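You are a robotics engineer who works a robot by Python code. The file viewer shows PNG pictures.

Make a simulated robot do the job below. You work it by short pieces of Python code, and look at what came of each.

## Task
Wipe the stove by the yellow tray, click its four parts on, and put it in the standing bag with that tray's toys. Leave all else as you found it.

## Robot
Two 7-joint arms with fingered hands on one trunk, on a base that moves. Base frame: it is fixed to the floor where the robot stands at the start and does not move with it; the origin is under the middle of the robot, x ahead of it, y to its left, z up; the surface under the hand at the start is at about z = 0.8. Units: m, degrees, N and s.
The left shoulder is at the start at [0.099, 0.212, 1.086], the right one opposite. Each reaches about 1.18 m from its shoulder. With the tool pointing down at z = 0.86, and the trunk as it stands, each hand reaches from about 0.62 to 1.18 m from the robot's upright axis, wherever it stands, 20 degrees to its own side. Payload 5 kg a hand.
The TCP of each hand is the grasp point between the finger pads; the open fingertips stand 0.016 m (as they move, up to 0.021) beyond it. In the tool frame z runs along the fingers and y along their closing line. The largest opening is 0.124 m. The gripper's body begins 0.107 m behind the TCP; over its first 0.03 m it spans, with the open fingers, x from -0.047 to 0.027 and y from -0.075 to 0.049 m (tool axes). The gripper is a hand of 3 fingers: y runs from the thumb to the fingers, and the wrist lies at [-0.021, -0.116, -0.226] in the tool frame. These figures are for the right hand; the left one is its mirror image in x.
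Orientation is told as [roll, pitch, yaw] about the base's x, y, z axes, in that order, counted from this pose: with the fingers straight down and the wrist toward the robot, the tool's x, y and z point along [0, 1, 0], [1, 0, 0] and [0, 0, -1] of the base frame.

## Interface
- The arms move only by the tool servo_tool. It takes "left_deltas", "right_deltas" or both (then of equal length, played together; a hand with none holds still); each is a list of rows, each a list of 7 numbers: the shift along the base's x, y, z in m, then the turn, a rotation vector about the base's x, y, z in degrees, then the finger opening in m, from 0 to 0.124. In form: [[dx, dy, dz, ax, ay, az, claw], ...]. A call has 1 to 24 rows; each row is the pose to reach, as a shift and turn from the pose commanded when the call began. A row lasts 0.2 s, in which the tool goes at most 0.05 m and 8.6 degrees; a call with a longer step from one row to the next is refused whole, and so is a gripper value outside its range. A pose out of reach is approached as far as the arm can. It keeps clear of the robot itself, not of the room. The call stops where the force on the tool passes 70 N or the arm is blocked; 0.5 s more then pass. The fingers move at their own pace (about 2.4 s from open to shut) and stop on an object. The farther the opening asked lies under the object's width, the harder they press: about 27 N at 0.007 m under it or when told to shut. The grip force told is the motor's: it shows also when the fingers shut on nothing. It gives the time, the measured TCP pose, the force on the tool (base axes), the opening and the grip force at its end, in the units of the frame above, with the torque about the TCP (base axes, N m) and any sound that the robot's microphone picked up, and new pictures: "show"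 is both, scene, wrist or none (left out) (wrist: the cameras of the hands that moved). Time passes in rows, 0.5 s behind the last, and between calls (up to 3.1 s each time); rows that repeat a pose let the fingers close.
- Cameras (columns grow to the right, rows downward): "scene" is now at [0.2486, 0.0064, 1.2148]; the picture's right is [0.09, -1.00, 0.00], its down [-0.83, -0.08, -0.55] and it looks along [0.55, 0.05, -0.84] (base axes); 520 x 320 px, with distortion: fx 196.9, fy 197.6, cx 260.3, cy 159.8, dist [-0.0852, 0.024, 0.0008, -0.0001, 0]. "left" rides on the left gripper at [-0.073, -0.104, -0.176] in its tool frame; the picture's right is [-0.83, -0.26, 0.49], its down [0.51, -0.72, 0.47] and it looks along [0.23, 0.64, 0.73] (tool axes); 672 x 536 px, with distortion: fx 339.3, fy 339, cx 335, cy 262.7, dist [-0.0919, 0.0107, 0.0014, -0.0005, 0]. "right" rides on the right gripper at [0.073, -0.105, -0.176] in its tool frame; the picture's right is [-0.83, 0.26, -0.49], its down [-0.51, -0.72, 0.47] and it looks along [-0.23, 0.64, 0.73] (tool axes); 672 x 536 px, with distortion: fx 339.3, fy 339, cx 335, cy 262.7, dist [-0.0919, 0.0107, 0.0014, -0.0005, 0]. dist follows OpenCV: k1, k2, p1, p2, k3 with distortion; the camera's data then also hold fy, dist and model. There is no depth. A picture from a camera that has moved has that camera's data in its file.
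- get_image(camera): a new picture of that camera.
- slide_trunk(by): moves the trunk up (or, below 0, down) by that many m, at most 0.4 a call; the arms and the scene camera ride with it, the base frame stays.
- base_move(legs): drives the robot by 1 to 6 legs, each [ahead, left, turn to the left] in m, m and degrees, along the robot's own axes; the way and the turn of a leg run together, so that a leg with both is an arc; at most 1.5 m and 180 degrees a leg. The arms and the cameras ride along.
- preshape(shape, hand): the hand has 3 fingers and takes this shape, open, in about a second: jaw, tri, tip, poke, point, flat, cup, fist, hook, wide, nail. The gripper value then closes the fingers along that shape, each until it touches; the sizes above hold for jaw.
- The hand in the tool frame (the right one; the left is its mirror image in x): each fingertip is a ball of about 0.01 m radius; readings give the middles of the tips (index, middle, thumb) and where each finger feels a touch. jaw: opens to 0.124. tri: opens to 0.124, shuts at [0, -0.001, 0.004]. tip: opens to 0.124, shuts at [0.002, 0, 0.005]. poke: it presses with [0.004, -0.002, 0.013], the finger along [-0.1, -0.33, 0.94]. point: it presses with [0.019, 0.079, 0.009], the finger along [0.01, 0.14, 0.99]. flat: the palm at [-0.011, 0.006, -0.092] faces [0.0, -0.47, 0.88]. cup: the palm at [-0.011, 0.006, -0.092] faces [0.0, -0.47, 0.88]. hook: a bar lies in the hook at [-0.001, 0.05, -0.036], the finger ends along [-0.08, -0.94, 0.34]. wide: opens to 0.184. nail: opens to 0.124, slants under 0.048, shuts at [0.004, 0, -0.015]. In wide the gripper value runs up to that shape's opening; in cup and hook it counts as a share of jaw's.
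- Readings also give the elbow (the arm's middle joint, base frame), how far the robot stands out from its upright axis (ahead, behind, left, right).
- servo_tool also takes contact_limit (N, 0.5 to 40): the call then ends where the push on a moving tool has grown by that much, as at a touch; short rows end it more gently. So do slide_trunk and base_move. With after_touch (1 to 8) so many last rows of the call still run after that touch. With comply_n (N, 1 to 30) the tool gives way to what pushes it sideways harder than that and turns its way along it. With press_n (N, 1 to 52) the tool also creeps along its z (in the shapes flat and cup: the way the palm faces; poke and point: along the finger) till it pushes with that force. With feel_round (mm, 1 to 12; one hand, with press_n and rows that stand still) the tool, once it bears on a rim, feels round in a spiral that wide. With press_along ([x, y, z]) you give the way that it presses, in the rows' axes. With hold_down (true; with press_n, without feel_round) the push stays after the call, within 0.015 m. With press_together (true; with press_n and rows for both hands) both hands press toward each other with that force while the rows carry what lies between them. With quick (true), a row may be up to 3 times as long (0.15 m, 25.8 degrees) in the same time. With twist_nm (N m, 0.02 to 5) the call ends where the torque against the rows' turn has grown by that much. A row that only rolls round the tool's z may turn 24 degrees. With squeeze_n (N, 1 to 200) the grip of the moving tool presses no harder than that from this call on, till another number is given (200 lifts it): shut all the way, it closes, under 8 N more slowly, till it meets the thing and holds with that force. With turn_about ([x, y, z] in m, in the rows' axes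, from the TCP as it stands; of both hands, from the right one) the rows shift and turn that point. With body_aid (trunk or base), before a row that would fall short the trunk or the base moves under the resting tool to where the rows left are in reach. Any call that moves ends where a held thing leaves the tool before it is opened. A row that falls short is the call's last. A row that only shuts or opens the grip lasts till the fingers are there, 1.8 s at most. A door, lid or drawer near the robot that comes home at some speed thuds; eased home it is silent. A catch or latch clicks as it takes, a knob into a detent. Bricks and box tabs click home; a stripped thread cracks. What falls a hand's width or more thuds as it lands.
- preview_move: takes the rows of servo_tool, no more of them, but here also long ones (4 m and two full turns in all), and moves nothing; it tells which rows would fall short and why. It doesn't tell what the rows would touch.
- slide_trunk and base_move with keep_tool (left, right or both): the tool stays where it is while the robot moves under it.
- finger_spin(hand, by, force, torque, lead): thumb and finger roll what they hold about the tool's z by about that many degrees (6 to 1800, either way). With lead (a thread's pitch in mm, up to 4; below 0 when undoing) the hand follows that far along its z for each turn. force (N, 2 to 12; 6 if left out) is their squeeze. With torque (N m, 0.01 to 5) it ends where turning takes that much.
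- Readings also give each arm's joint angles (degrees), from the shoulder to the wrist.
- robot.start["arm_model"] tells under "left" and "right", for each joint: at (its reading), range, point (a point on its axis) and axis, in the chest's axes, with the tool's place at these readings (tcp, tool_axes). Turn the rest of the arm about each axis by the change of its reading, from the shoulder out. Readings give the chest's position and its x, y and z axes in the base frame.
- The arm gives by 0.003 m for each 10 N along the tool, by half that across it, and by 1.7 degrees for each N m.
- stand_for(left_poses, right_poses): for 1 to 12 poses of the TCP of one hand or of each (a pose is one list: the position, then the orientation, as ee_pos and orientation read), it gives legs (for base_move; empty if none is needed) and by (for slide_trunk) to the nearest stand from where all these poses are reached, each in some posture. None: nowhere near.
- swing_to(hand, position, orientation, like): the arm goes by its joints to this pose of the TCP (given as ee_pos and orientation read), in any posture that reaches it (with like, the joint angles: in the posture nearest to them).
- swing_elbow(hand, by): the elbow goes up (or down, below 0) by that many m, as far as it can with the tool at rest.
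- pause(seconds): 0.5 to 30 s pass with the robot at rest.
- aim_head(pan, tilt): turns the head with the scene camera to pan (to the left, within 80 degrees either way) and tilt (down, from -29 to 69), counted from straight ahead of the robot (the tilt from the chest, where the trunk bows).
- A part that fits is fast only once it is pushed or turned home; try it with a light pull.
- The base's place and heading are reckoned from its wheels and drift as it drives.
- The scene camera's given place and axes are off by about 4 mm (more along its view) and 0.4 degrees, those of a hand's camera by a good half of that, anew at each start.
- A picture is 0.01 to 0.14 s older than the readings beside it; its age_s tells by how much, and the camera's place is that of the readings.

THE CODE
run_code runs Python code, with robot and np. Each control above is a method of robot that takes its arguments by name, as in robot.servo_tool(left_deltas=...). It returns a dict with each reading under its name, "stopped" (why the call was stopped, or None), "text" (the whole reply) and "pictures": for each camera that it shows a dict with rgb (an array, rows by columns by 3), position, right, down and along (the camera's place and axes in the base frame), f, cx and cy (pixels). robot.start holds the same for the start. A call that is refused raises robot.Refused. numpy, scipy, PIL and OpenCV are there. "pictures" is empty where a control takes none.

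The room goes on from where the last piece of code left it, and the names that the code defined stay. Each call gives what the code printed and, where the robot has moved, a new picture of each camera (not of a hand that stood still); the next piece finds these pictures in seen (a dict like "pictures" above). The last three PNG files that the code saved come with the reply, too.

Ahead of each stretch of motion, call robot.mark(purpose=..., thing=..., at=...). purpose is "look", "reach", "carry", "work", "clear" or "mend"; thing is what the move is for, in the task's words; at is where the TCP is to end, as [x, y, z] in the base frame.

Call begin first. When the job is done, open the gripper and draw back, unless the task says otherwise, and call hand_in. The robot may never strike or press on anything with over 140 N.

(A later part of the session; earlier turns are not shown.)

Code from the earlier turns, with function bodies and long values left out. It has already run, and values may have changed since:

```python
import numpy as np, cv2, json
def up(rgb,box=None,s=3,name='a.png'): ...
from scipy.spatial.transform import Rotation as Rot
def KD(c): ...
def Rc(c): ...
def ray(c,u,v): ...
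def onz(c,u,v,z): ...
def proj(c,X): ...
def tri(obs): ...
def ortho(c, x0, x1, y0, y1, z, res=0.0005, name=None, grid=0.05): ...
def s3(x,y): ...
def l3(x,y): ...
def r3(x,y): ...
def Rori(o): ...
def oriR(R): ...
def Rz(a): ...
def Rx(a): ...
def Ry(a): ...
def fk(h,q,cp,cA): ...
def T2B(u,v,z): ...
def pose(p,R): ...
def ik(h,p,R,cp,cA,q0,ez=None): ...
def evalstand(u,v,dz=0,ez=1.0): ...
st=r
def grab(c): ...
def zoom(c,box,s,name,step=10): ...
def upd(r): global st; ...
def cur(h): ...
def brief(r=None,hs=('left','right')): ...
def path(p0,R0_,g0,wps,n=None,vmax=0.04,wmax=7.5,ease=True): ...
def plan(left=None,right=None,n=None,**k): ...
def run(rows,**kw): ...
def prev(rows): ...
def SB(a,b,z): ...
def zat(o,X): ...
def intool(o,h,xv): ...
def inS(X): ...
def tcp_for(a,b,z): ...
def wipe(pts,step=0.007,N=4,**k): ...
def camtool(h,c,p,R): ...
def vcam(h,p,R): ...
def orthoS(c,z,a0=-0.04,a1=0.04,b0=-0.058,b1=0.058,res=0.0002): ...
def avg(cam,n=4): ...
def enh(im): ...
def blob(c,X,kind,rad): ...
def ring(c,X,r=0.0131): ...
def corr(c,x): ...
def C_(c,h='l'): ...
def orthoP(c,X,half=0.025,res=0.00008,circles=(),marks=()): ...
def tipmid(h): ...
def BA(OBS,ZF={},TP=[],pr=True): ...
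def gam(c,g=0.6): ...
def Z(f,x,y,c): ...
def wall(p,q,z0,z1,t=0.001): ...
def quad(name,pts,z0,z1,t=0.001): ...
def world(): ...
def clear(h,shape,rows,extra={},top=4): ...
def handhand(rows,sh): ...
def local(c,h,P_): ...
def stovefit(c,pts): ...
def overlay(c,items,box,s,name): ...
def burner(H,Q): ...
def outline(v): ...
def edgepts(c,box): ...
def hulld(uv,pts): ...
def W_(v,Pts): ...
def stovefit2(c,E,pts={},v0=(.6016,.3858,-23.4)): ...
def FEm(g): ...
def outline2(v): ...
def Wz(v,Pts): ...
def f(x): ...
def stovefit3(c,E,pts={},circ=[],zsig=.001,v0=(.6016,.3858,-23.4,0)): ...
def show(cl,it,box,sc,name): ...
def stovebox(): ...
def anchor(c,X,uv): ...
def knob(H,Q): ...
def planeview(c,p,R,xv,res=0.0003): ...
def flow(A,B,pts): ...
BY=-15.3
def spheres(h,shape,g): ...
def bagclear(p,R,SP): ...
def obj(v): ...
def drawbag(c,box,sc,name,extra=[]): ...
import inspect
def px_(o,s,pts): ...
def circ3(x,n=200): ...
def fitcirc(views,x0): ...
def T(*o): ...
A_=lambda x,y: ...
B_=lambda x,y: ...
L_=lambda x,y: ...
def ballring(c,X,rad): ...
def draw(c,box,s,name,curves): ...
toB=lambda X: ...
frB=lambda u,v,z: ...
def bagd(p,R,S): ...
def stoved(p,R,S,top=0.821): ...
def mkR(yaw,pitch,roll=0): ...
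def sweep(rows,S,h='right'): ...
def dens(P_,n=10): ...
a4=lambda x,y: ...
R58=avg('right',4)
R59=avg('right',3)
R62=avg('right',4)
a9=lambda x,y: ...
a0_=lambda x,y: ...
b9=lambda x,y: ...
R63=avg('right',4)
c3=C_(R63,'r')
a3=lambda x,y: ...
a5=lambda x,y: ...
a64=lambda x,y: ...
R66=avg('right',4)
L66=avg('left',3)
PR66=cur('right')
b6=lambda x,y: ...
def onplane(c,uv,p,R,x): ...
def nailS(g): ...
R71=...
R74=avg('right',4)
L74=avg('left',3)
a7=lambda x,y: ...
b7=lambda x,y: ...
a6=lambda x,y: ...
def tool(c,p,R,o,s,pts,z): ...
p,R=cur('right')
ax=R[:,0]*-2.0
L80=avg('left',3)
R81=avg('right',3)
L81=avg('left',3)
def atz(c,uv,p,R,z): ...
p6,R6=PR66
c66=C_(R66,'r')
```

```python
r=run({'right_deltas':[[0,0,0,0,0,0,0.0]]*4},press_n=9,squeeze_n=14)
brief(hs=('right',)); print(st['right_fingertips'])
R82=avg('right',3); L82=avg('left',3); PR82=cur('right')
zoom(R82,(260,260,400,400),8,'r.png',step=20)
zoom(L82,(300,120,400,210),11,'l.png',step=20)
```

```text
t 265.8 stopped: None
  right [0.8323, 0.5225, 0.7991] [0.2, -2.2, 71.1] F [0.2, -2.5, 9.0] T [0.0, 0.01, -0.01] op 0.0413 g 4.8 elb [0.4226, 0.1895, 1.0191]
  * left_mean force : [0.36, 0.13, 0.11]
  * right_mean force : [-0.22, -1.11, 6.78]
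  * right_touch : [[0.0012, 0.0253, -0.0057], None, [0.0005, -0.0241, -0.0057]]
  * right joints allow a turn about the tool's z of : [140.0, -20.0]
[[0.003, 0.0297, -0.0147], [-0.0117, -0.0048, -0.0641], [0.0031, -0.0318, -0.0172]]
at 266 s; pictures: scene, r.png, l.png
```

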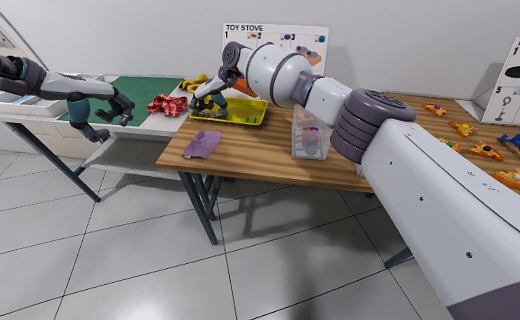

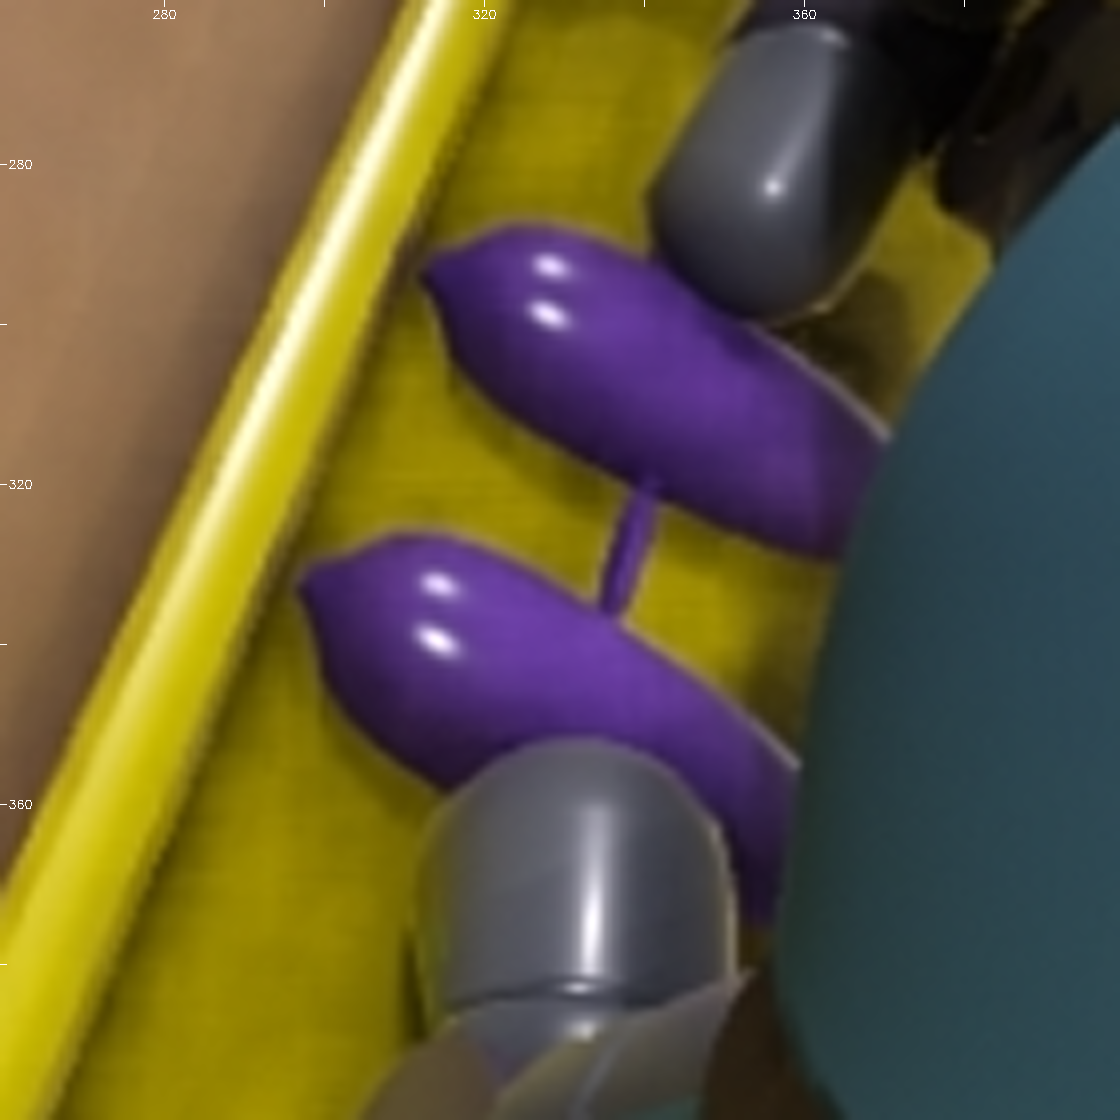

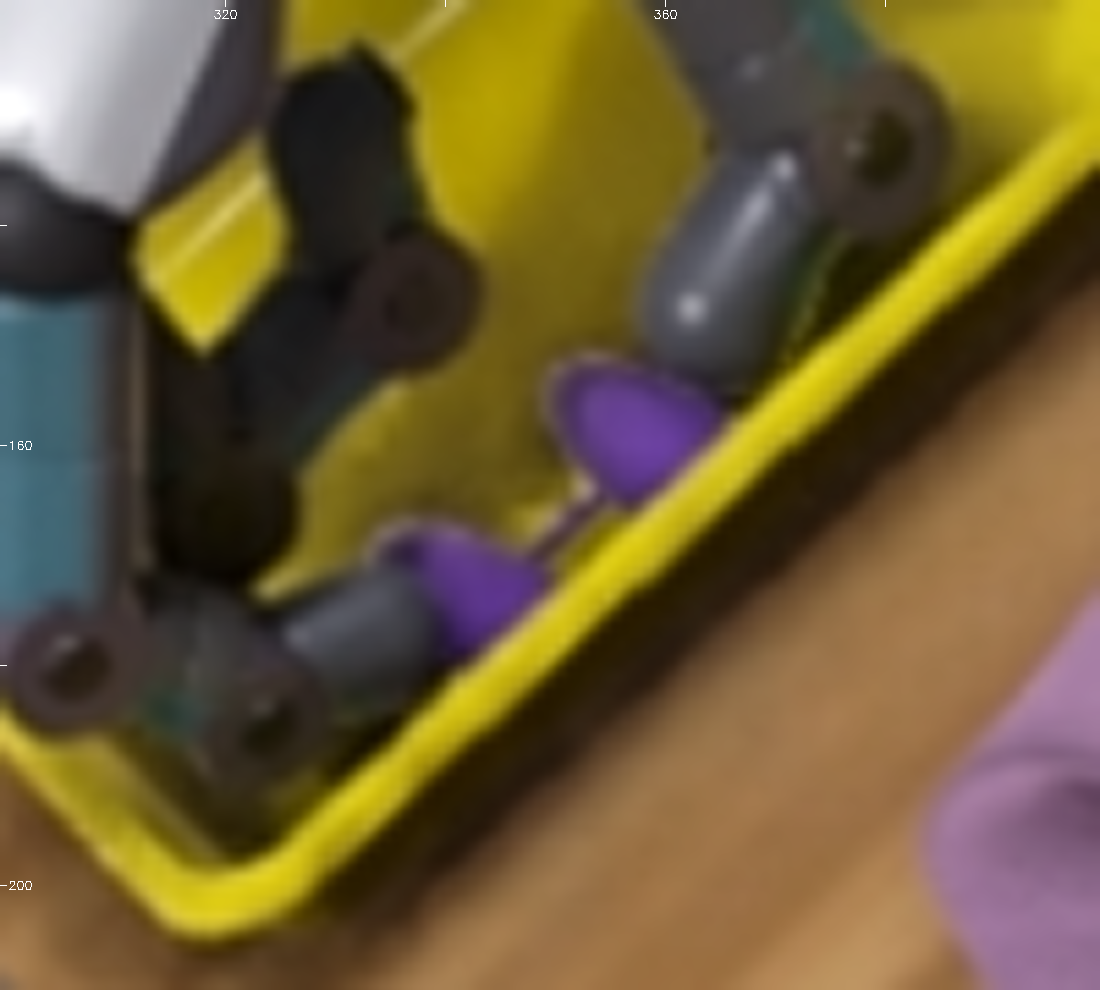

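```python
r=run({'right_deltas':[[0,0,0,0,0,0,0.034]]*3},press_n=9,squeeze_n=14)
brief(hs=('right',)); print(st['right_fingertips']); print(r['text'][:1500])
```

```text
t 266.6 stopped: None
  right [0.8322, 0.5224, 0.7992] [0.4, -2.1, 71.1] F [1.0, -2.4, 7.1] T [-0.01, 0.0, -0.02] op 0.0413 g 5.1 elb [0.4226, 0.1895, 1.0191]
  * left_mean force : [-0.12, -0.09, 0.03]
  * right_mean force : [0.37, -1.69, 8.93]
  * right_touch : [[0.0014, 0.0253, -0.0062], None, [-0.0005, -0.0239, -0.0063]]
  * right joints allow a turn about the tool's z of : [140.0, -20.0]
[[0.0025, 0.0305, -0.0151], [-0.0117, -0.0048, -0.0641], [0.0031, -0.0318, -0.0172]]
time_s: 266.6
left_ee_pos: [0.6089, 0.7395, 0.932]
left_orientation: [0.0, -0.2, -35.1]
left_contact_force: [-0.6, 0.6, -1.0]
left_mean force: [-0.12, -0.09, 0.03]
left_wrist_torque: [0.03, 0.01, -0.02]
left_opening: 0.0304
left_grasp_force: 0.0
left_shape: nail
left_fingertips: [[-0.0032, 0.0248, -0.0154], [0.0132, -0.0042, -0.057], [-0.0031, -0.0254, -0.0162]]
left_joint angles: [7.6, 82.6, 41.5, 126.7, 83.1, -68.3, 15.3]
left_elbow: [0.2225, 1.1275, 1.0473]
right_ee_pos: [0.8322, 0.5224, 0.7992]
right_orientation: [0.4, -2.1, 71.1]
right_contact_force: [1.0, -2.4, 7.1]
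right_mean force: [0.37, -1.69, 8.93]
right_wrist_torque: [-0.01, 0.0, -0.02]
right_opening: 0.0413
right_grasp_force: 5.1
right_shape: nail
right_fingertips: [[0.0025, 0.0305, -0.0151], [-0.0117, -0.0048, -0.0641], [0.0031, -0.0318, -0.0172]]
right_touch: [[0.0014, 0.0253, -0.0062], -, [-0.0005, -0.0239, -0.0063]]
right_joint angles: [116.3, -3.2, -80.0, 47.3, 102.7, -61.6, -45.0]
right_elbow: [0.4226, 0.1895, 1.0191]
right joints allow a turn about the tool's z of: [140.0, -20.0]
trunk travel left (down, up): [-0.281, 0.283]
robot x, y, heading: [-0.0755, 0.4981, -17.0]
stands out: [0.946, 0.297, 0.773, 0.281]
chest position: [0.0, 0.4738, 1.1061]
chest axes: [[0.7754, -0.236, -0.5857], [0.2913, 0.9566, 0.0003], [0.5602, -0.1708, 0.8105]]
head pan, tilt: [8.0, 46.1]
at 267 s; pictures: scene
```

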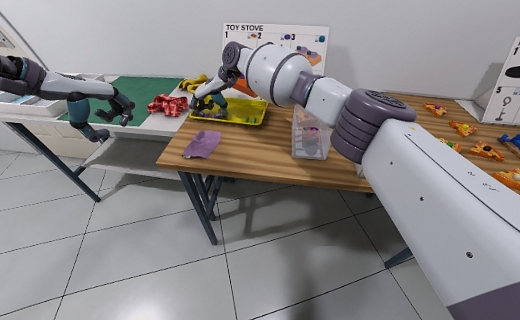

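```python
robot.mark(purpose="carry",thing="toy eggplants into the standing bag",at=[0.635,0.20,0.86])
r=run({'right_deltas':[[0,0,z,0,0,0,0.034] for z in [0.002,0.004,0.006,0.008,0.010,0.0125,0.015]]},squeeze_n=4)
brief(hs=('right',)); print(st['right_fingertips'])
R83=avg('right',3); L83=avg('left',3); PR83=cur('right')
zoom(R83,(260,260,400,400),8,'r.png',step=20)
zoom(L83,(300,110,400,210),10,'l.png',step=20)
```

```text
t 268.5 stopped: stopped in row 7 (right hand): the held thing left the tool; the commanded pose is now the measured one
  right [0.833, 0.5243, 0.8071] [0.4, -2.1, 71.1] F [-0.5, -0.4, -0.1] T [0.0, -0.01, 0.0] op 0.0349 g 0.1 elb [0.4261, 0.1857, 1.0329]
  * right joints allow a turn about the tool's z of : [140.0, -20.0]
  * stopped in row 7 (right hand) : the held thing left the tool; the commanded pose is now the measured one
[[0.0033, 0.0272, -0.0151], [-0.0129, -0.0055, -0.0575], [0.0033, -0.0281, -0.0157]]
at 268 s; pictures: scene, right, r.png, l.png
```

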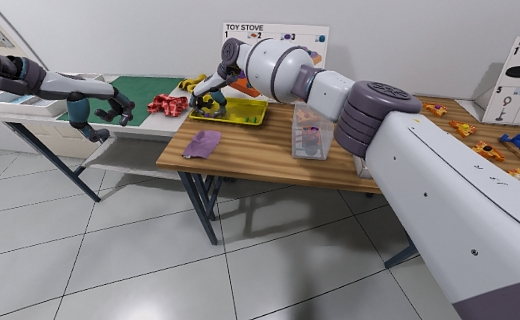

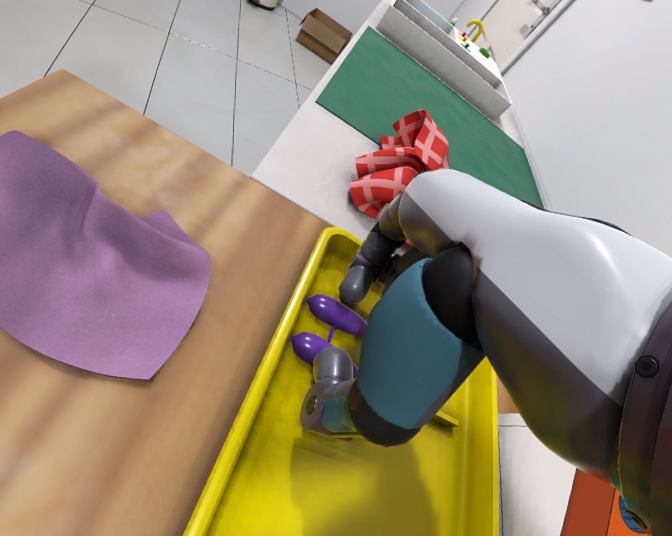

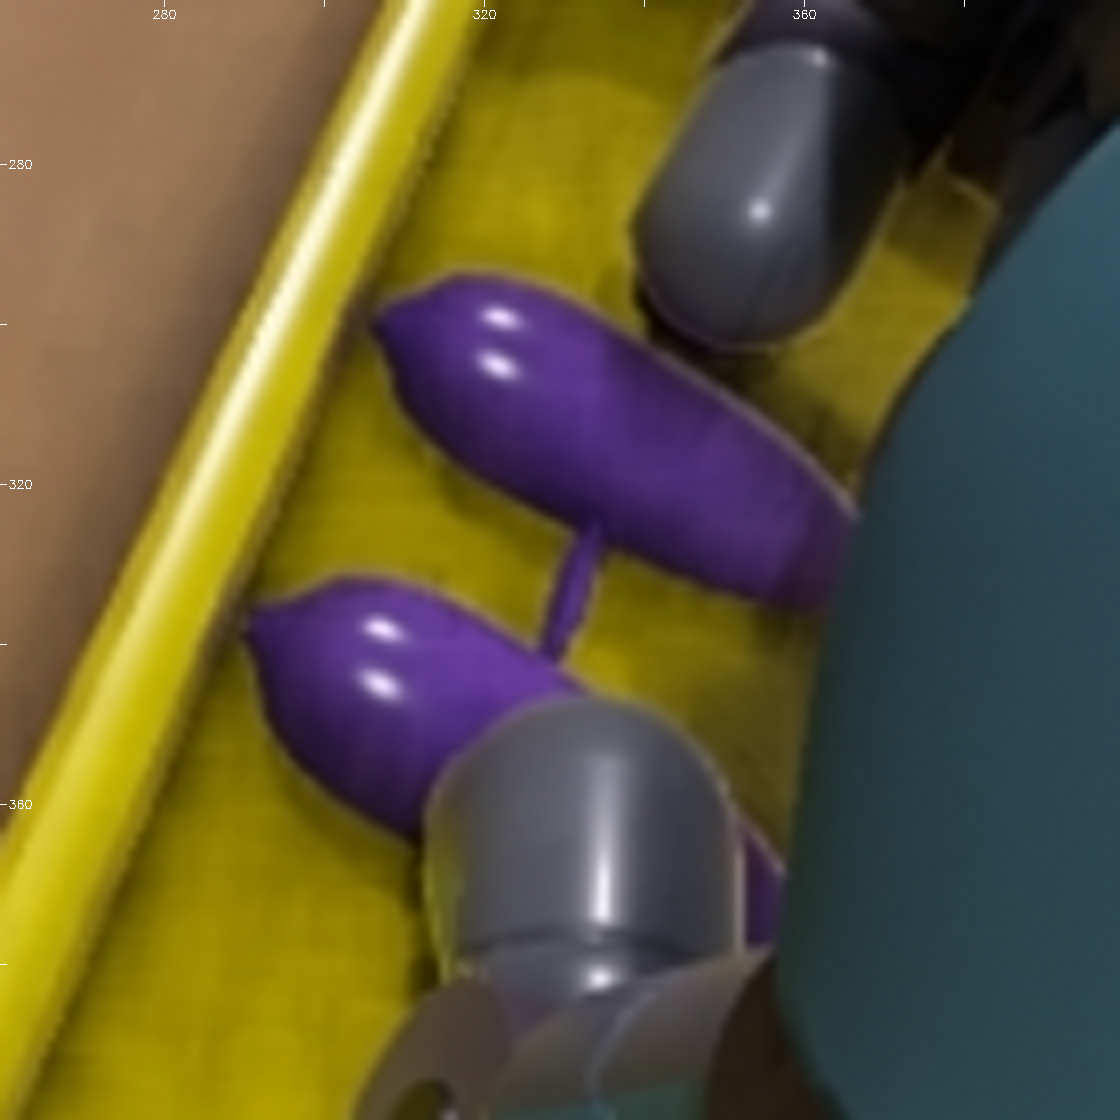

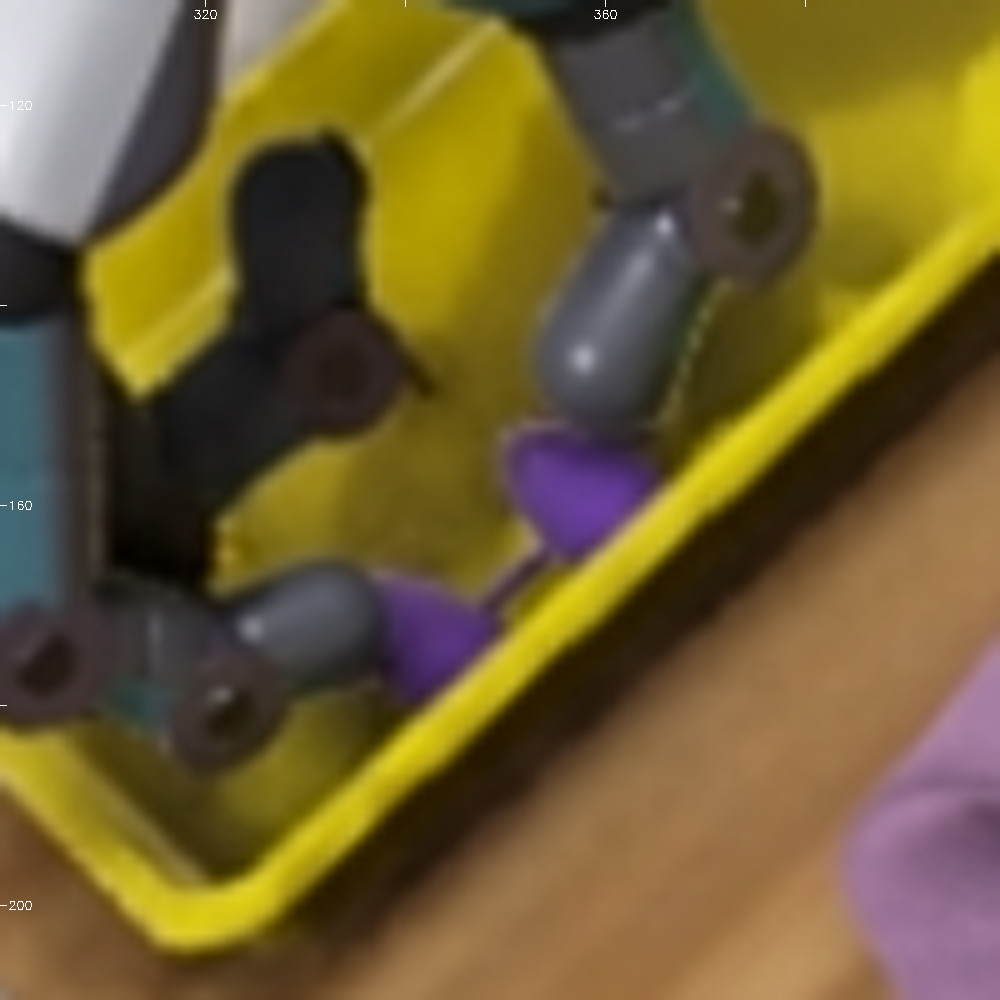

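```python
L84=avg('left',5); R84=avg('right',5); S84=avg('scene',5)
c62=C_(R62,'r'); c59=C_(R59,'r'); c58=C_(R58,'r')
ortho(c58,0.70,1.02,0.28,0.72,0.821,res=0.0004,name='o.png',grid=0.02)
ortho(C_(R71,'r'),0.68,1.0,0.10,0.54,0.821,res=0.0004,name='o2.png',grid=0.02)
ortho(C_(R84,'r'),0.74,1.02,0.44,0.76,0.821,res=0.0003,name='o3.png',grid=0.02)
```

```text
at 268 s; pictures: o.png, o2.png, o3.png
```

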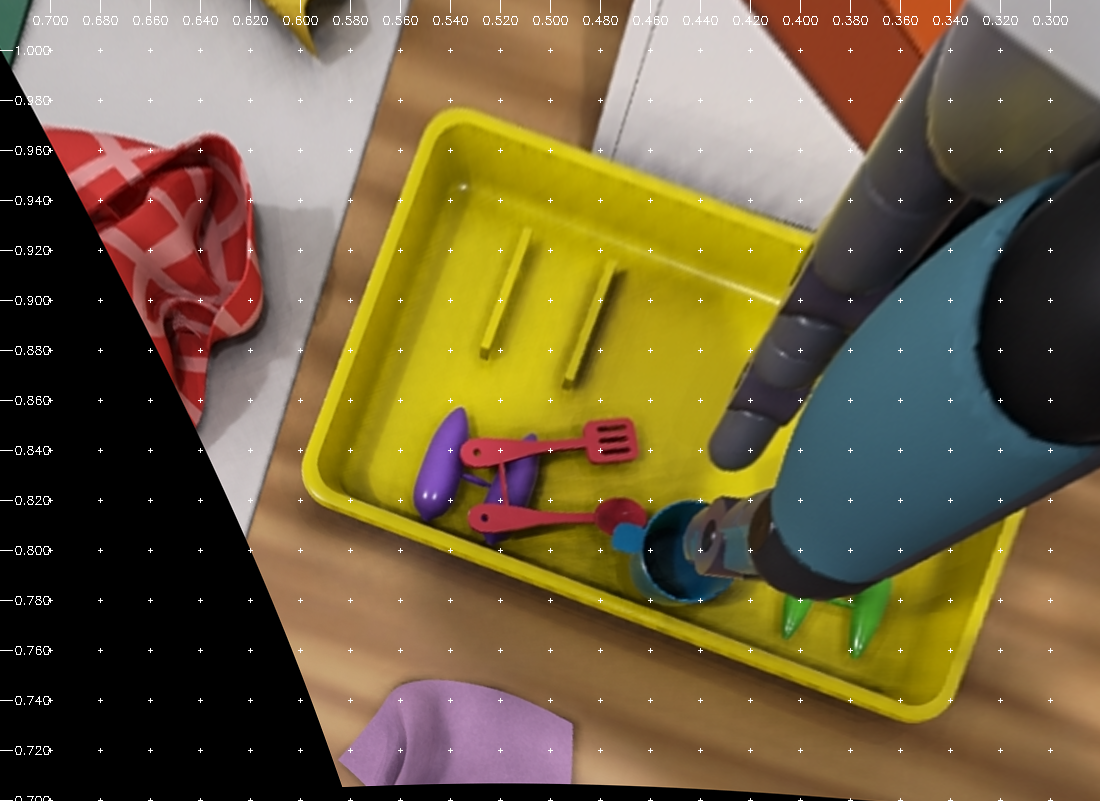

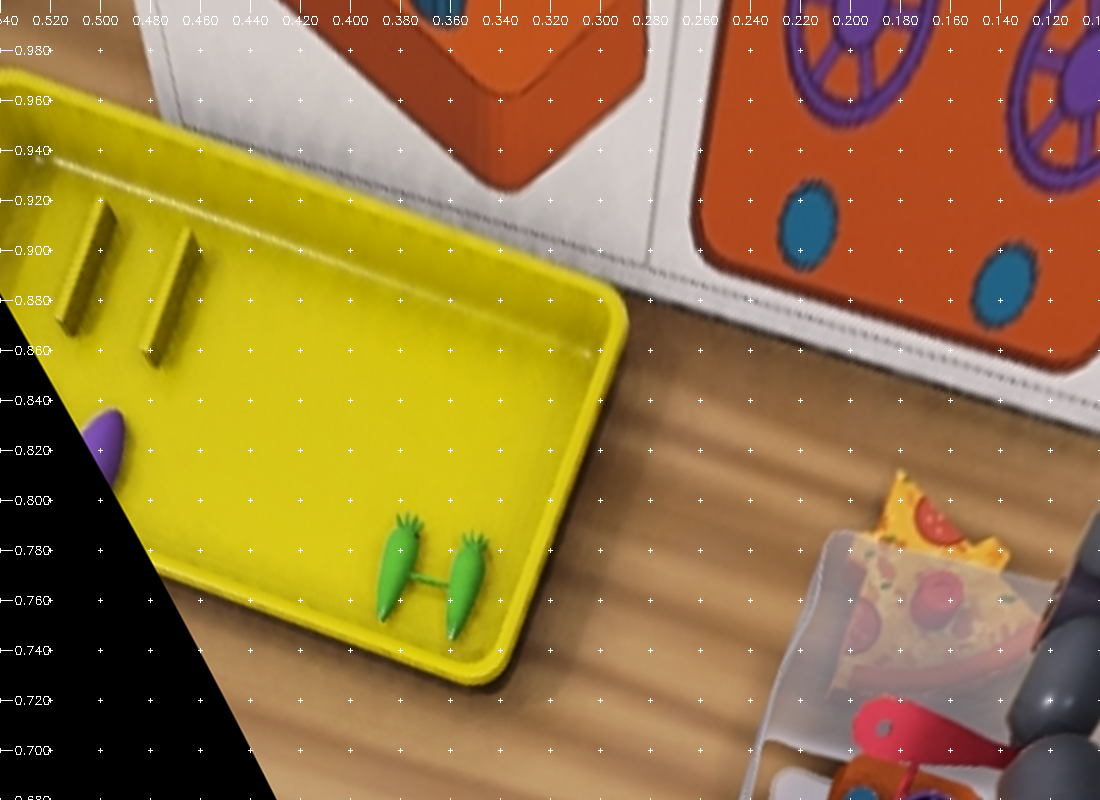

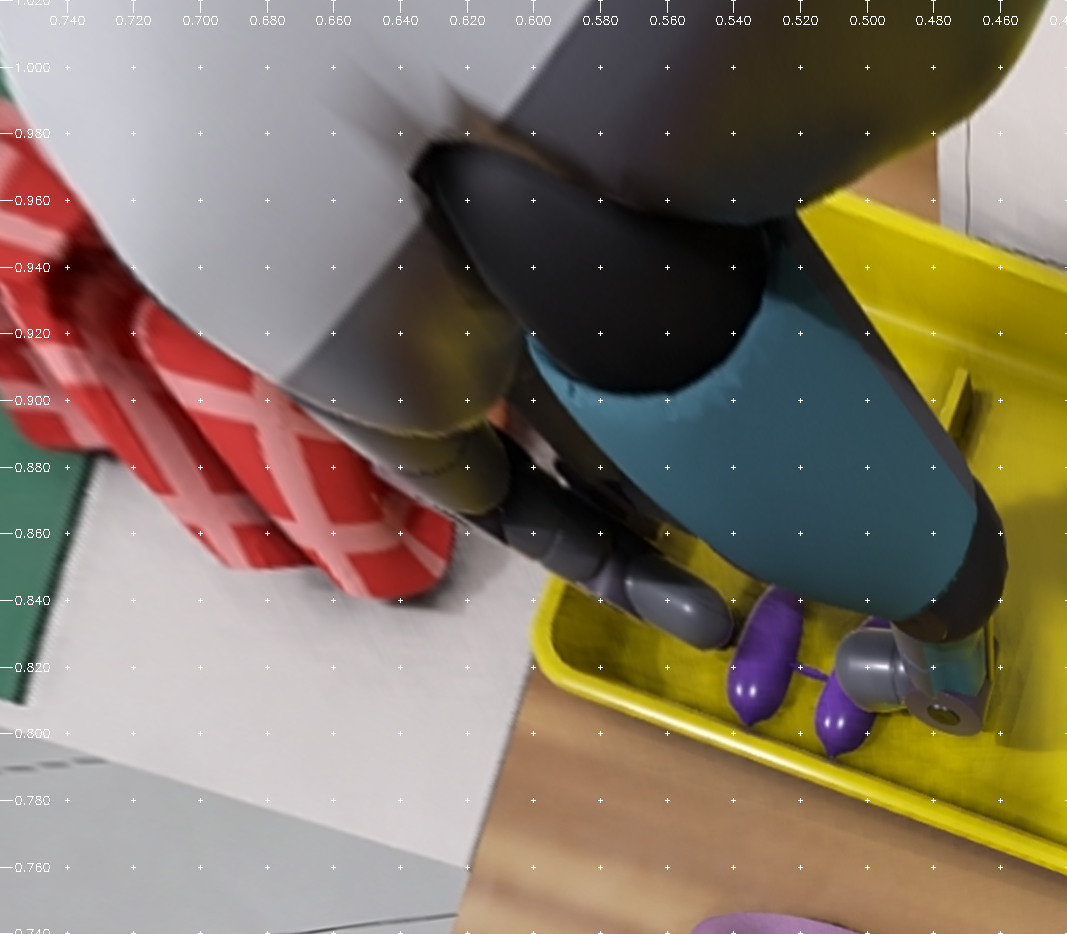

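```python
zA=zoom(R63,(130,90,280,220),7,'r.png',step=20); zB=zoom(R58,(0,80,130,200),7,'r2.png',step=20); zC=zoom(R74,(310,110,450,260),7,'r3.png',step=20)
```

```text
at 268 s; pictures: r.png, r2.png, r3.png
```

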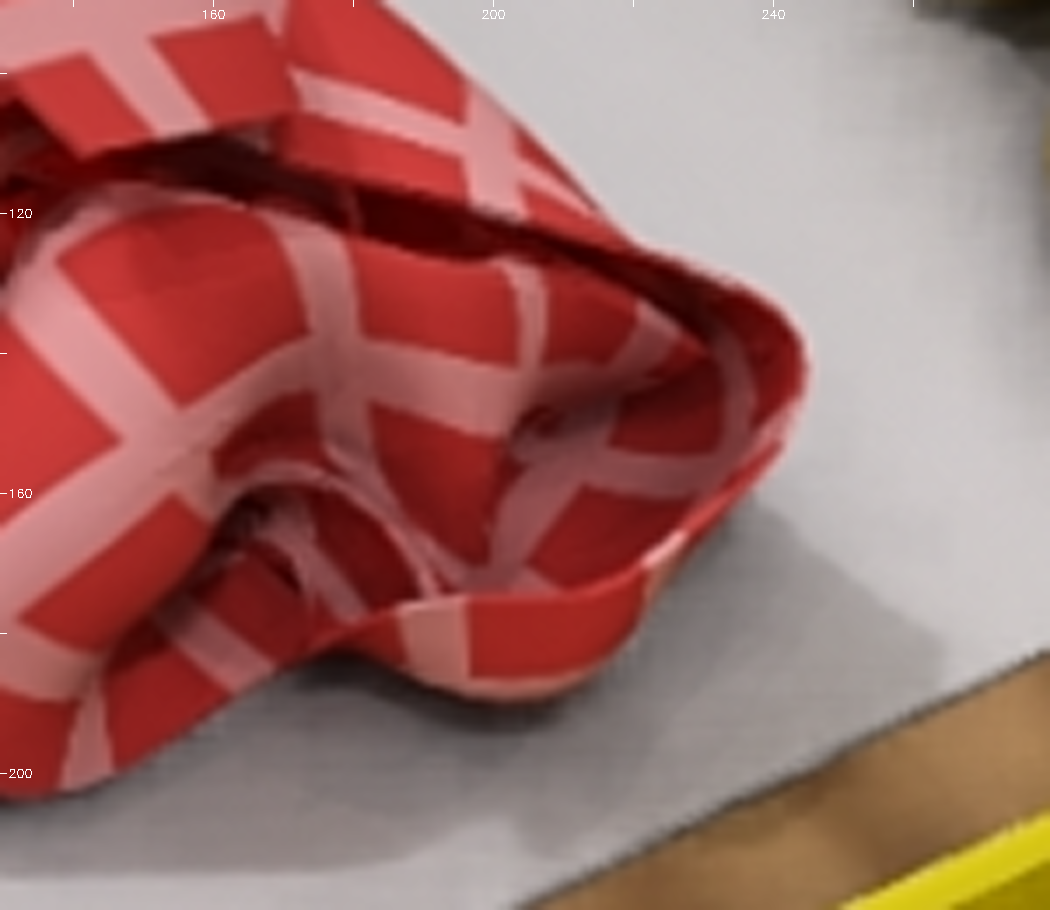

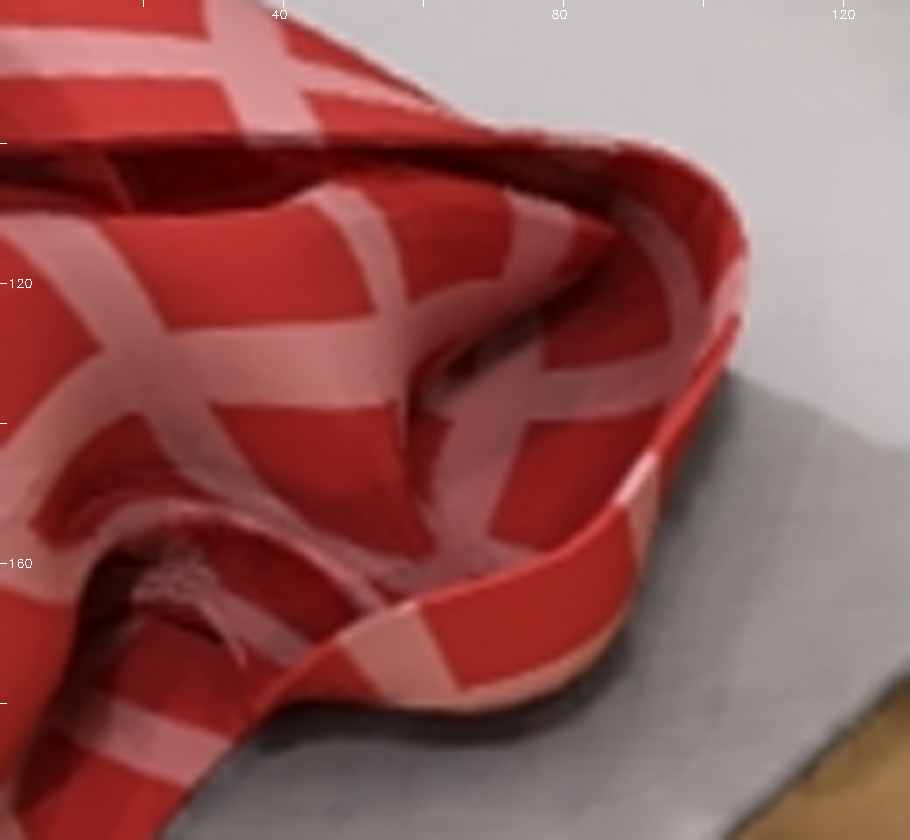

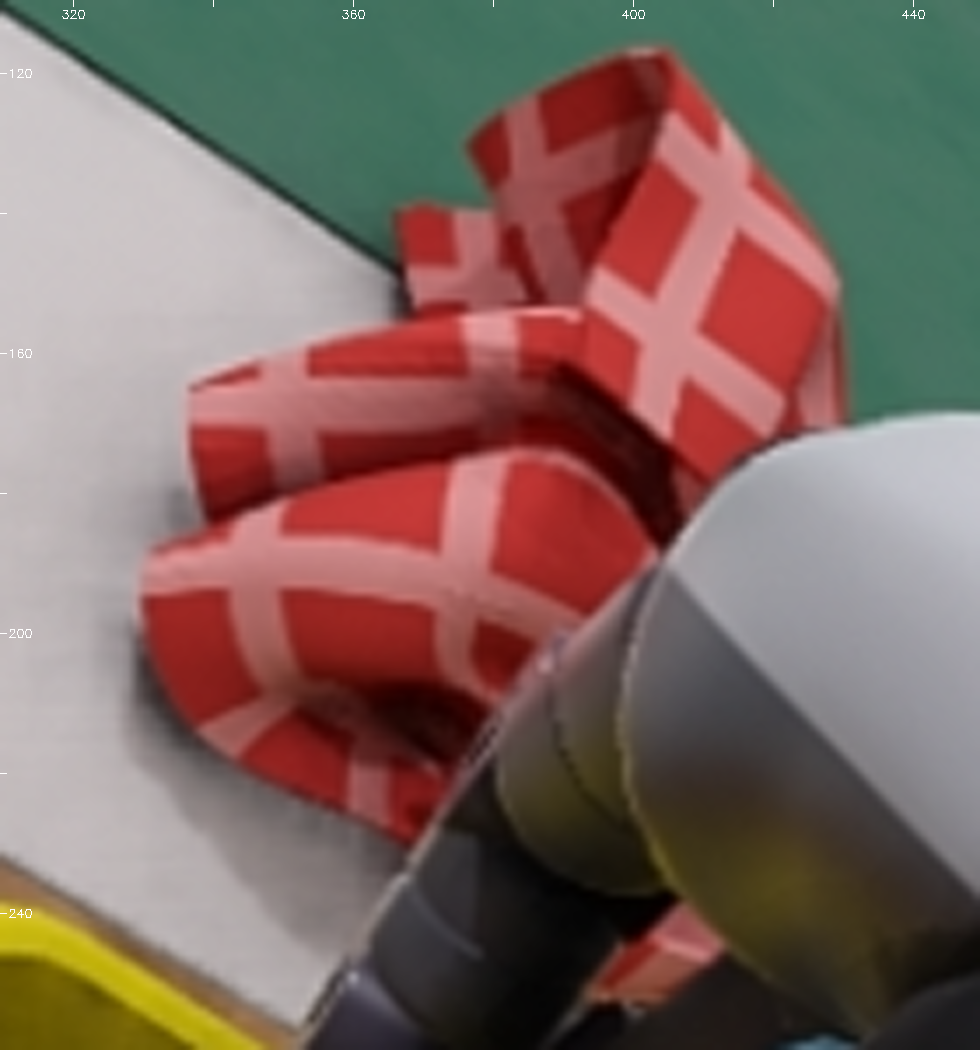

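```python
A3=lambda x,y:(c3,(130,90),7,x,y); A8=lambda x,y:(c58,(0,80),7,x,y); A4=lambda x,y:(C_(R74,'r'),(310,110),7,x,y)
for nm,o in [('hem1',(A3(465,597),A8(415,600))),('hem2',(A3(665,548),A8(636,480))),('hem3',(A3(772,430),A8(730,292))),('cross',(A3(585,468),A8(500,398))),('low',(A3(85,785),A4(215,745))),('cross2',(A3(165,450),A4(468,585)))]:
    print(nm,T(*o))
# tray outline fit
def rrect(L_,W_,rad,n=12):
    pts=[]
    for cx,cy,a0 in [(W_/2-rad,L_/2-rad,0),(-W_/2+rad,L_/2-rad,90),(-W_/2+rad,-L_/2+rad,180),(W_/2-rad,-L_/2+rad,270)]:
        for a in np.radians(np.linspace(a0,a0+90,n)): pts.append([cx+rad*np.cos(a),cy+rad*np.sin(a),0])
    return np.array(pts+[pts[0]])
def ymask(c):
    im=c['rgb'].astype(float); R_,G_,B_2=im[...,0],im[...,1],im[...,2]
    return (np.minimum(R_,G_)-B_2>75)&(G_>0.78*R_)&(G_<1.05*R_)
def tray_pts(x):  # x: cx,cy,cz,yaw,L,W
    return dens(rrect(x[4],x[5],0.016),6)@Rot.from_euler('z',x[3],degrees=True).as_matrix().T+x[:3]
TX=np.array([0.851,0.4465,0.8205,-19.8,0.279,0.172])
for nm,c_ in [('a',c58),('b',C_(R71,'r')),('c',C_(L84,'l'))]:
    box={'a':(40,120,480,500),'b':(0,10,260,260),'c':(260,30,490,220)}[nm]
    draw(c_,box,{'a':3,'b':4,'c':5}[nm],nm+'.png',[(tray_pts(TX),'red')])
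```

```text
hem1 (array([0.8939, 0.6292, 0.8264]), [0.0003, 0.0003])
hem2 (array([0.9094, 0.6162, 0.834 ]), [0.0005, 0.0005])
hem3 (array([0.9537, 0.6243, 0.817 ]), [0.0, 0.0])
cross (array([0.9132, 0.6293, 0.8337]), [0.0002, 0.0002])
low (array([0.8642, 0.6501, 0.8019]), [0.0004, 0.0004])
cross2 (array([0.8801, 0.6565, 0.8365]), [0.0009, 0.0009])
at 268 s; pictures: a.png, b.png, c.png
```

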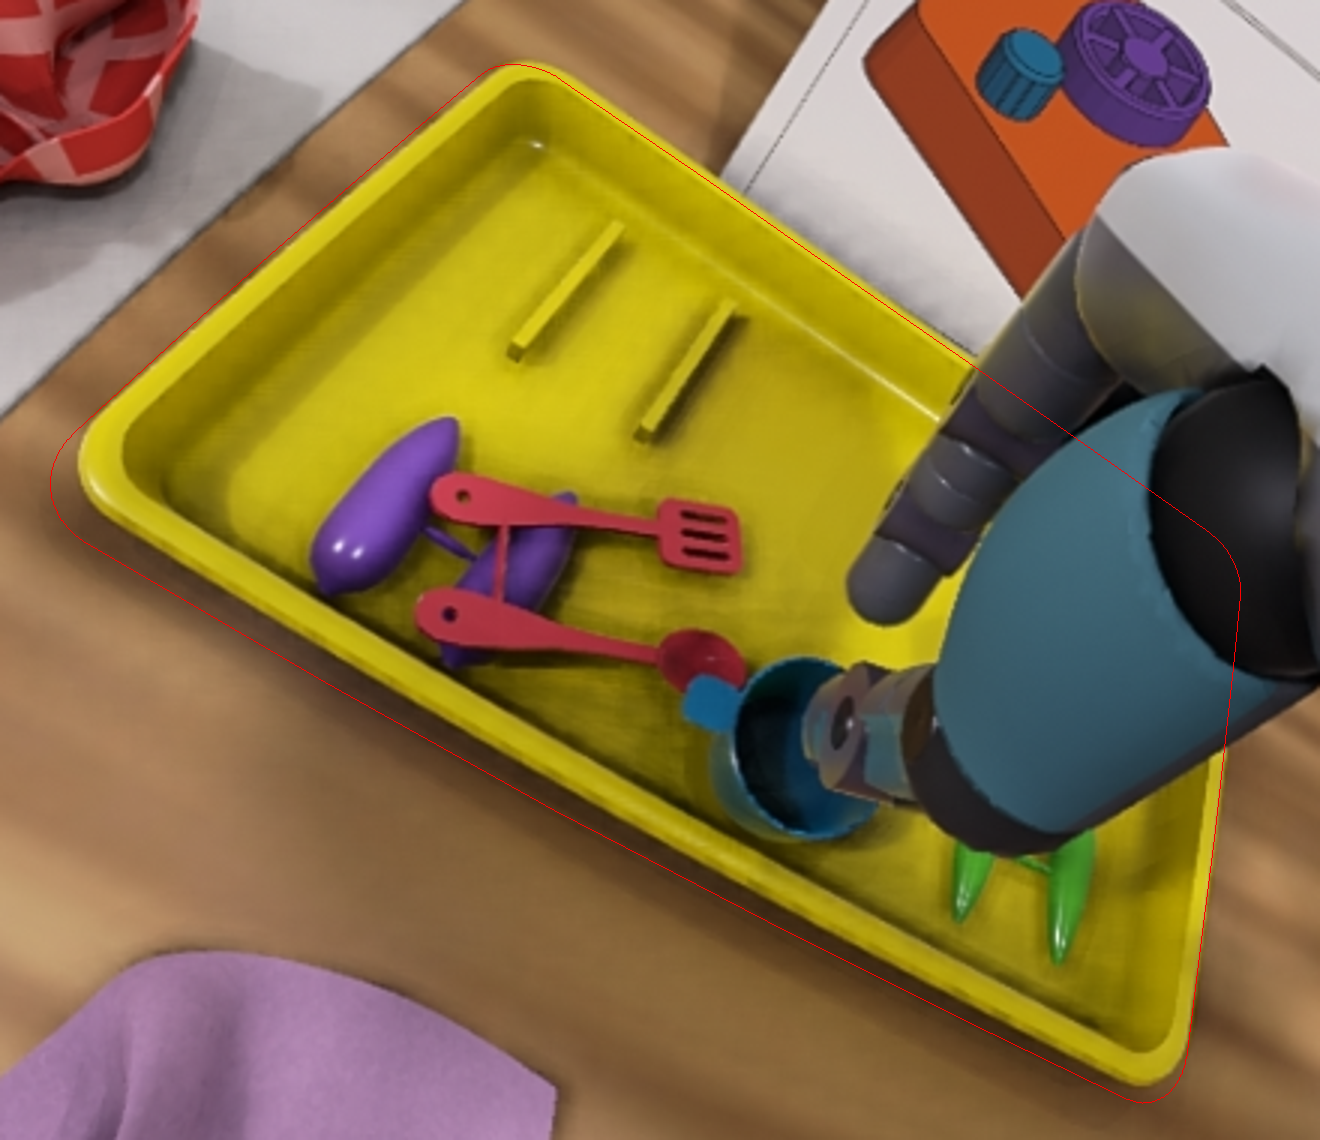

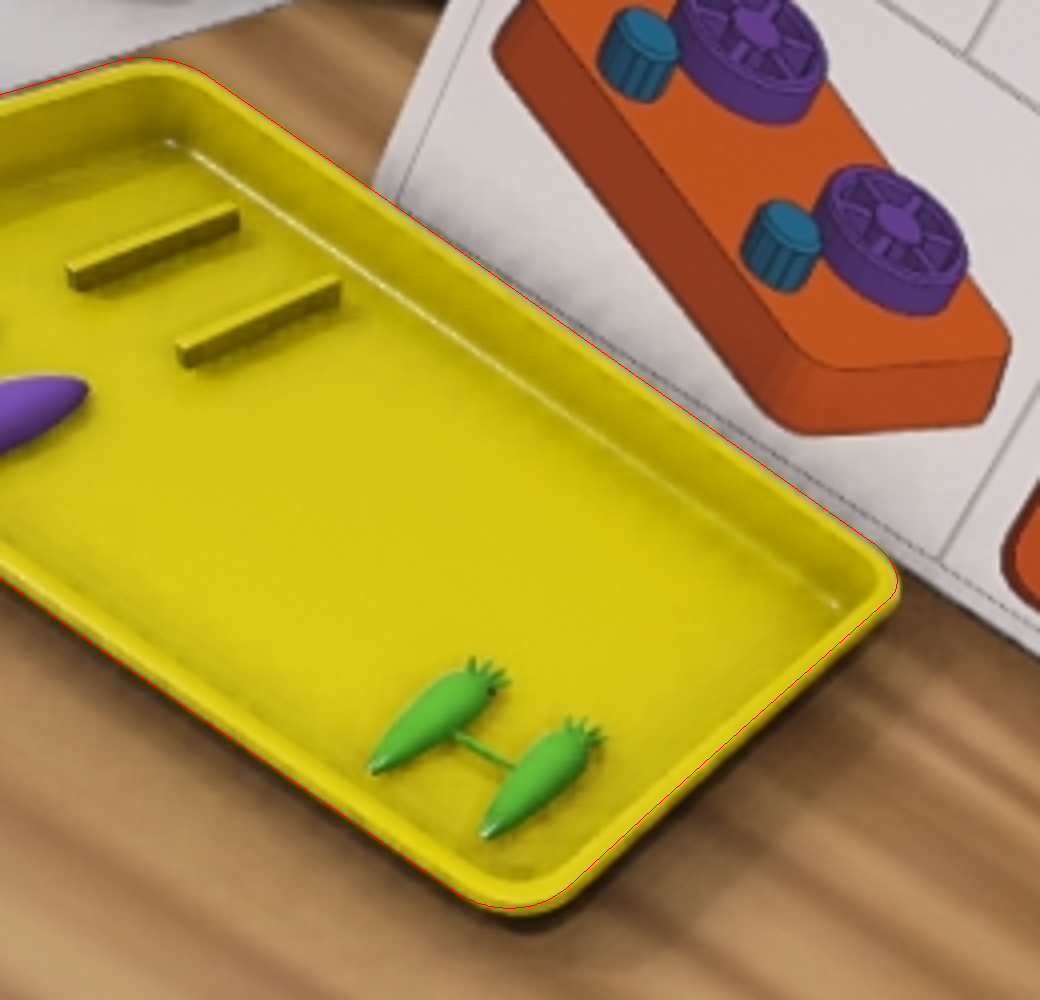

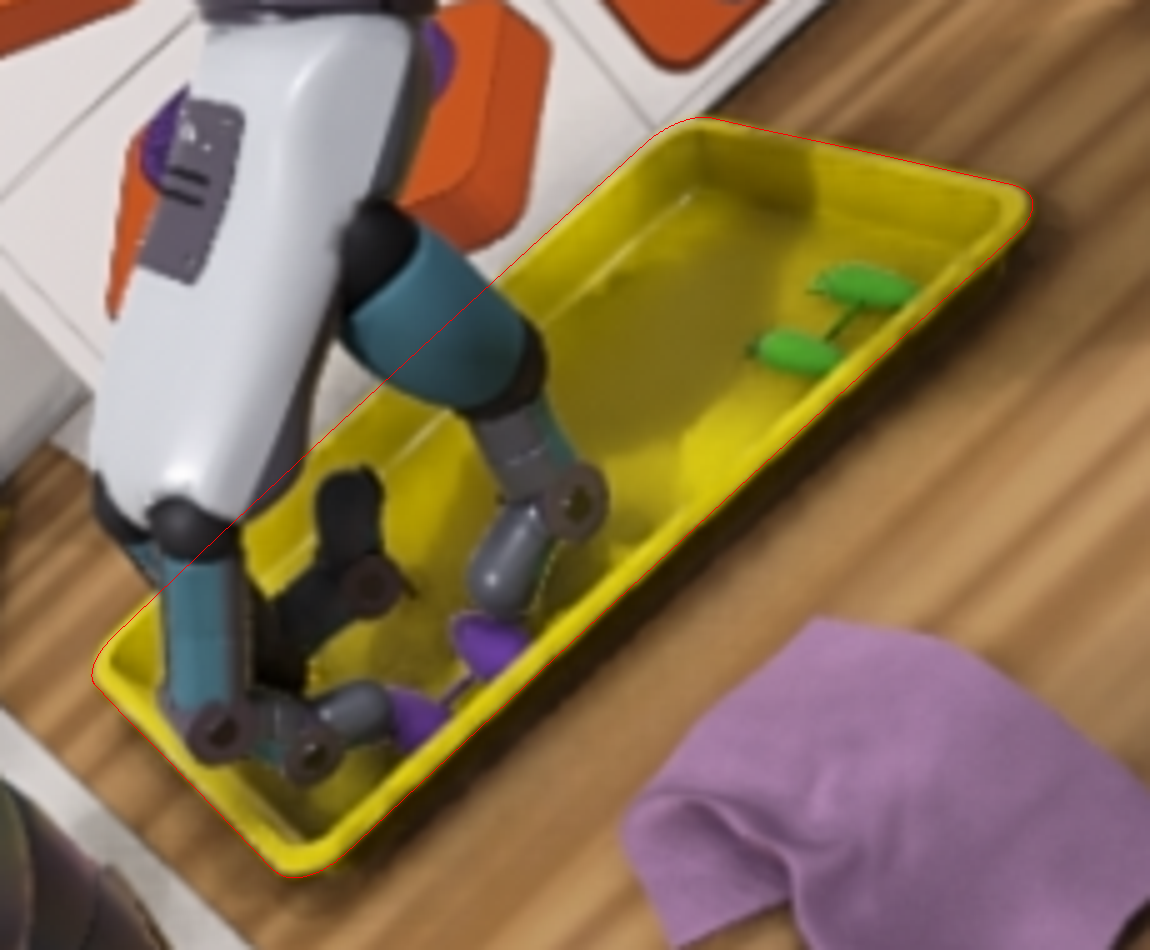

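```python
def rz(a): return Rot.from_euler('z',a,degrees=True).as_matrix()
def rx(a): return Rot.from_euler('x',a,degrees=True).as_matrix()
TC=np.array([0.851,0.4465,0.821]); TY=-19.8; RT0=rz(TY)
RH_T=mkR(90,10); PIN_T=np.array([0.028,0.1345,-0.0065]); PH_T=PIN_T-RH_T@np.array([-0.001,0,0.0045])
pg=TC+RT0@PH_T; Rg=RT0@RH_T; print(pg,oriR(Rg))
COR=np.array([-0.086,-0.1395,0.0])  # sharp front-right corner at rim top
def tray_pose(cor,al,psi,yaw=BY):
    RT=rz(yaw)@rx(al)@rz(psi); return cor-RT@COR,RT
def hand_for(tc,RT,PH=None,RH=None):
    return tc+RT@(PH_T if PH is None else PH),RT@(RH_T if RH is None else RH)
cor0=TC+RT0@COR; print(cor0,toB(cor0))
way=[(cor0+[-0.02,0.005,0.035],12,0,TY),(frB(0.04,0.11,0.93),25,12,BY),(frB(0.0,0.01,0.945),42,32,BY),(frB(0.0,-0.005,0.885),60,42,BY),(frB(0.0,0.008,0.862),78,45,BY),(frB(0.0,0.01,0.862),95,45,BY)]
p,R=cur('right')
def row(pp,Rr_,g): return list(pp-p)+list(Rot.from_matrix(Rr_@R.T).as_rotvec(degrees=True))+[g]
rows=[row(pg+[0,0,0.07],Rg,0.034),row(pg,Rg,0.034)]
for w in way:
    pp,Rr_=hand_for(*tray_pose(*w)); print(np.round(pp,3),oriR(Rr_),'wrist',np.round(pp+Rr_@np.array([-0.021,-0.116,-0.226]),3)); rows.append(row(pp,Rr_,0.034))
print(robot.preview_move(right_deltas=rows)['text'])
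for side in ['right']: print([(j['at'],j['range']) for j in robot.start['arm_model'][side]['joints']] if 'joints' in robot.start['arm_model'][side] else robot.start['arm_model'][side].keys())
```

```text
[0.9222 0.5646 0.8189] [-0.  10.  70.2]
[0.7228 0.3444 0.821 ] [0.0519 0.1614 0.821 ]
[0.9   0.564 0.911] [ 0.  -2.  70.2] wrist [0.878 0.441 1.133]
[0.819 0.54  1.052] [ -5.2063 -14.4612  86.9075] wrist [0.811 0.371 1.242]
[0.643 0.436 1.139] [-23.1229 -25.4541 110.0081] wrist [0.645 0.227 1.285]
[0.57  0.361 1.126] [-43.8057 -33.1601 126.6207] wrist [0.572 0.12  1.212]
[0.538 0.297 1.13 ] [-64.8414 -40.1689 140.3853] wrist [0.538 0.043 1.143]
[0.517 0.221 1.135] [-87.0347 -45.1413 155.5394] wrist [ 0.519 -0.027  1.076]
right hand would fall short: row 1, 2, 3 (row 1: joint 2 at its end (1 is at the shoulder); short by 0.066 m and 6.0 degrees; another posture of the arm reaches the last pose; with body_aid the robot looks for a place from which the rows are in reach)
right fingertips at the last pose, as now bent (base frame): [[0.49, 0.216, 1.152], [0.505, 0.164, 1.142], [0.526, 0.198, 1.114]]
dict_keys(['at', 'range', 'point', 'axis', 'slides', 'tcp', 'tool_axes'])
at 268 s; pictures: scene
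```

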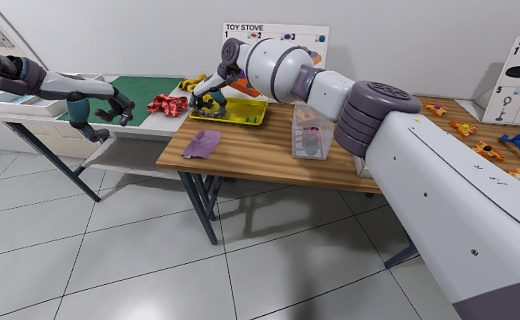

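```python
AMr=robot.start['arm_model']['right']; print(AMr['range'],AMr['at'])
poses=[list(pg+[0,0,0.07])+list(oriR(Rg)),list(pg)+list(oriR(Rg))]+[list(pp)+list(oriR(Rr_)) for pp,Rr_ in [hand_for(*tray_pose(*w)) for w in way]]
r_=robot.stand_for(right_poses=[[float(v) for v in q] for q in poses]); print(r_['text'])
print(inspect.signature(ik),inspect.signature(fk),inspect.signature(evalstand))
# nearer grip variants
for uu,pit in [(0.0,10),(-0.03,10),(-0.045,5),(-0.03,0)]:
    RH=mkR(90,pit); PH=np.array([uu,0.1345,-0.0065])-RH@np.array([-0.001,0,0.0045])
    a_,b_=hand_for(TC,RT0,PH,RH)
    print(uu,pit,robot.preview_move(right_deltas=[row(a_+[0,0,0.06],b_,0.034),row(a_,b_,0.034)])['text'][:170])
```

```text
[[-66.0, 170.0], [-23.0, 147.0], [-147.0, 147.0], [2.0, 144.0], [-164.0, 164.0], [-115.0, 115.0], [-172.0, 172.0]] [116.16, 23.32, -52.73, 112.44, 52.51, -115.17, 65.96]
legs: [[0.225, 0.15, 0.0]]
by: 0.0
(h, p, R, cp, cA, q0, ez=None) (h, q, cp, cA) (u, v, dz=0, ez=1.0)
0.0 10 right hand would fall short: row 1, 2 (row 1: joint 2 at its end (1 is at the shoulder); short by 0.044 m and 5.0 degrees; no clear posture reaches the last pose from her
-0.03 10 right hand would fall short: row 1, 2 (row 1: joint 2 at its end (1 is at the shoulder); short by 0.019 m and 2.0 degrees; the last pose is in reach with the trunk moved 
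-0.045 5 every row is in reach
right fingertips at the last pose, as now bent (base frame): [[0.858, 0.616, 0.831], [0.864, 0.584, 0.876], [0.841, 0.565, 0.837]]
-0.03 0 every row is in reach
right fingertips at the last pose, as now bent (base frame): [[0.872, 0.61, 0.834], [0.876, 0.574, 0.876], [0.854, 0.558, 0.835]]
at 268 s; pictures: scene
```

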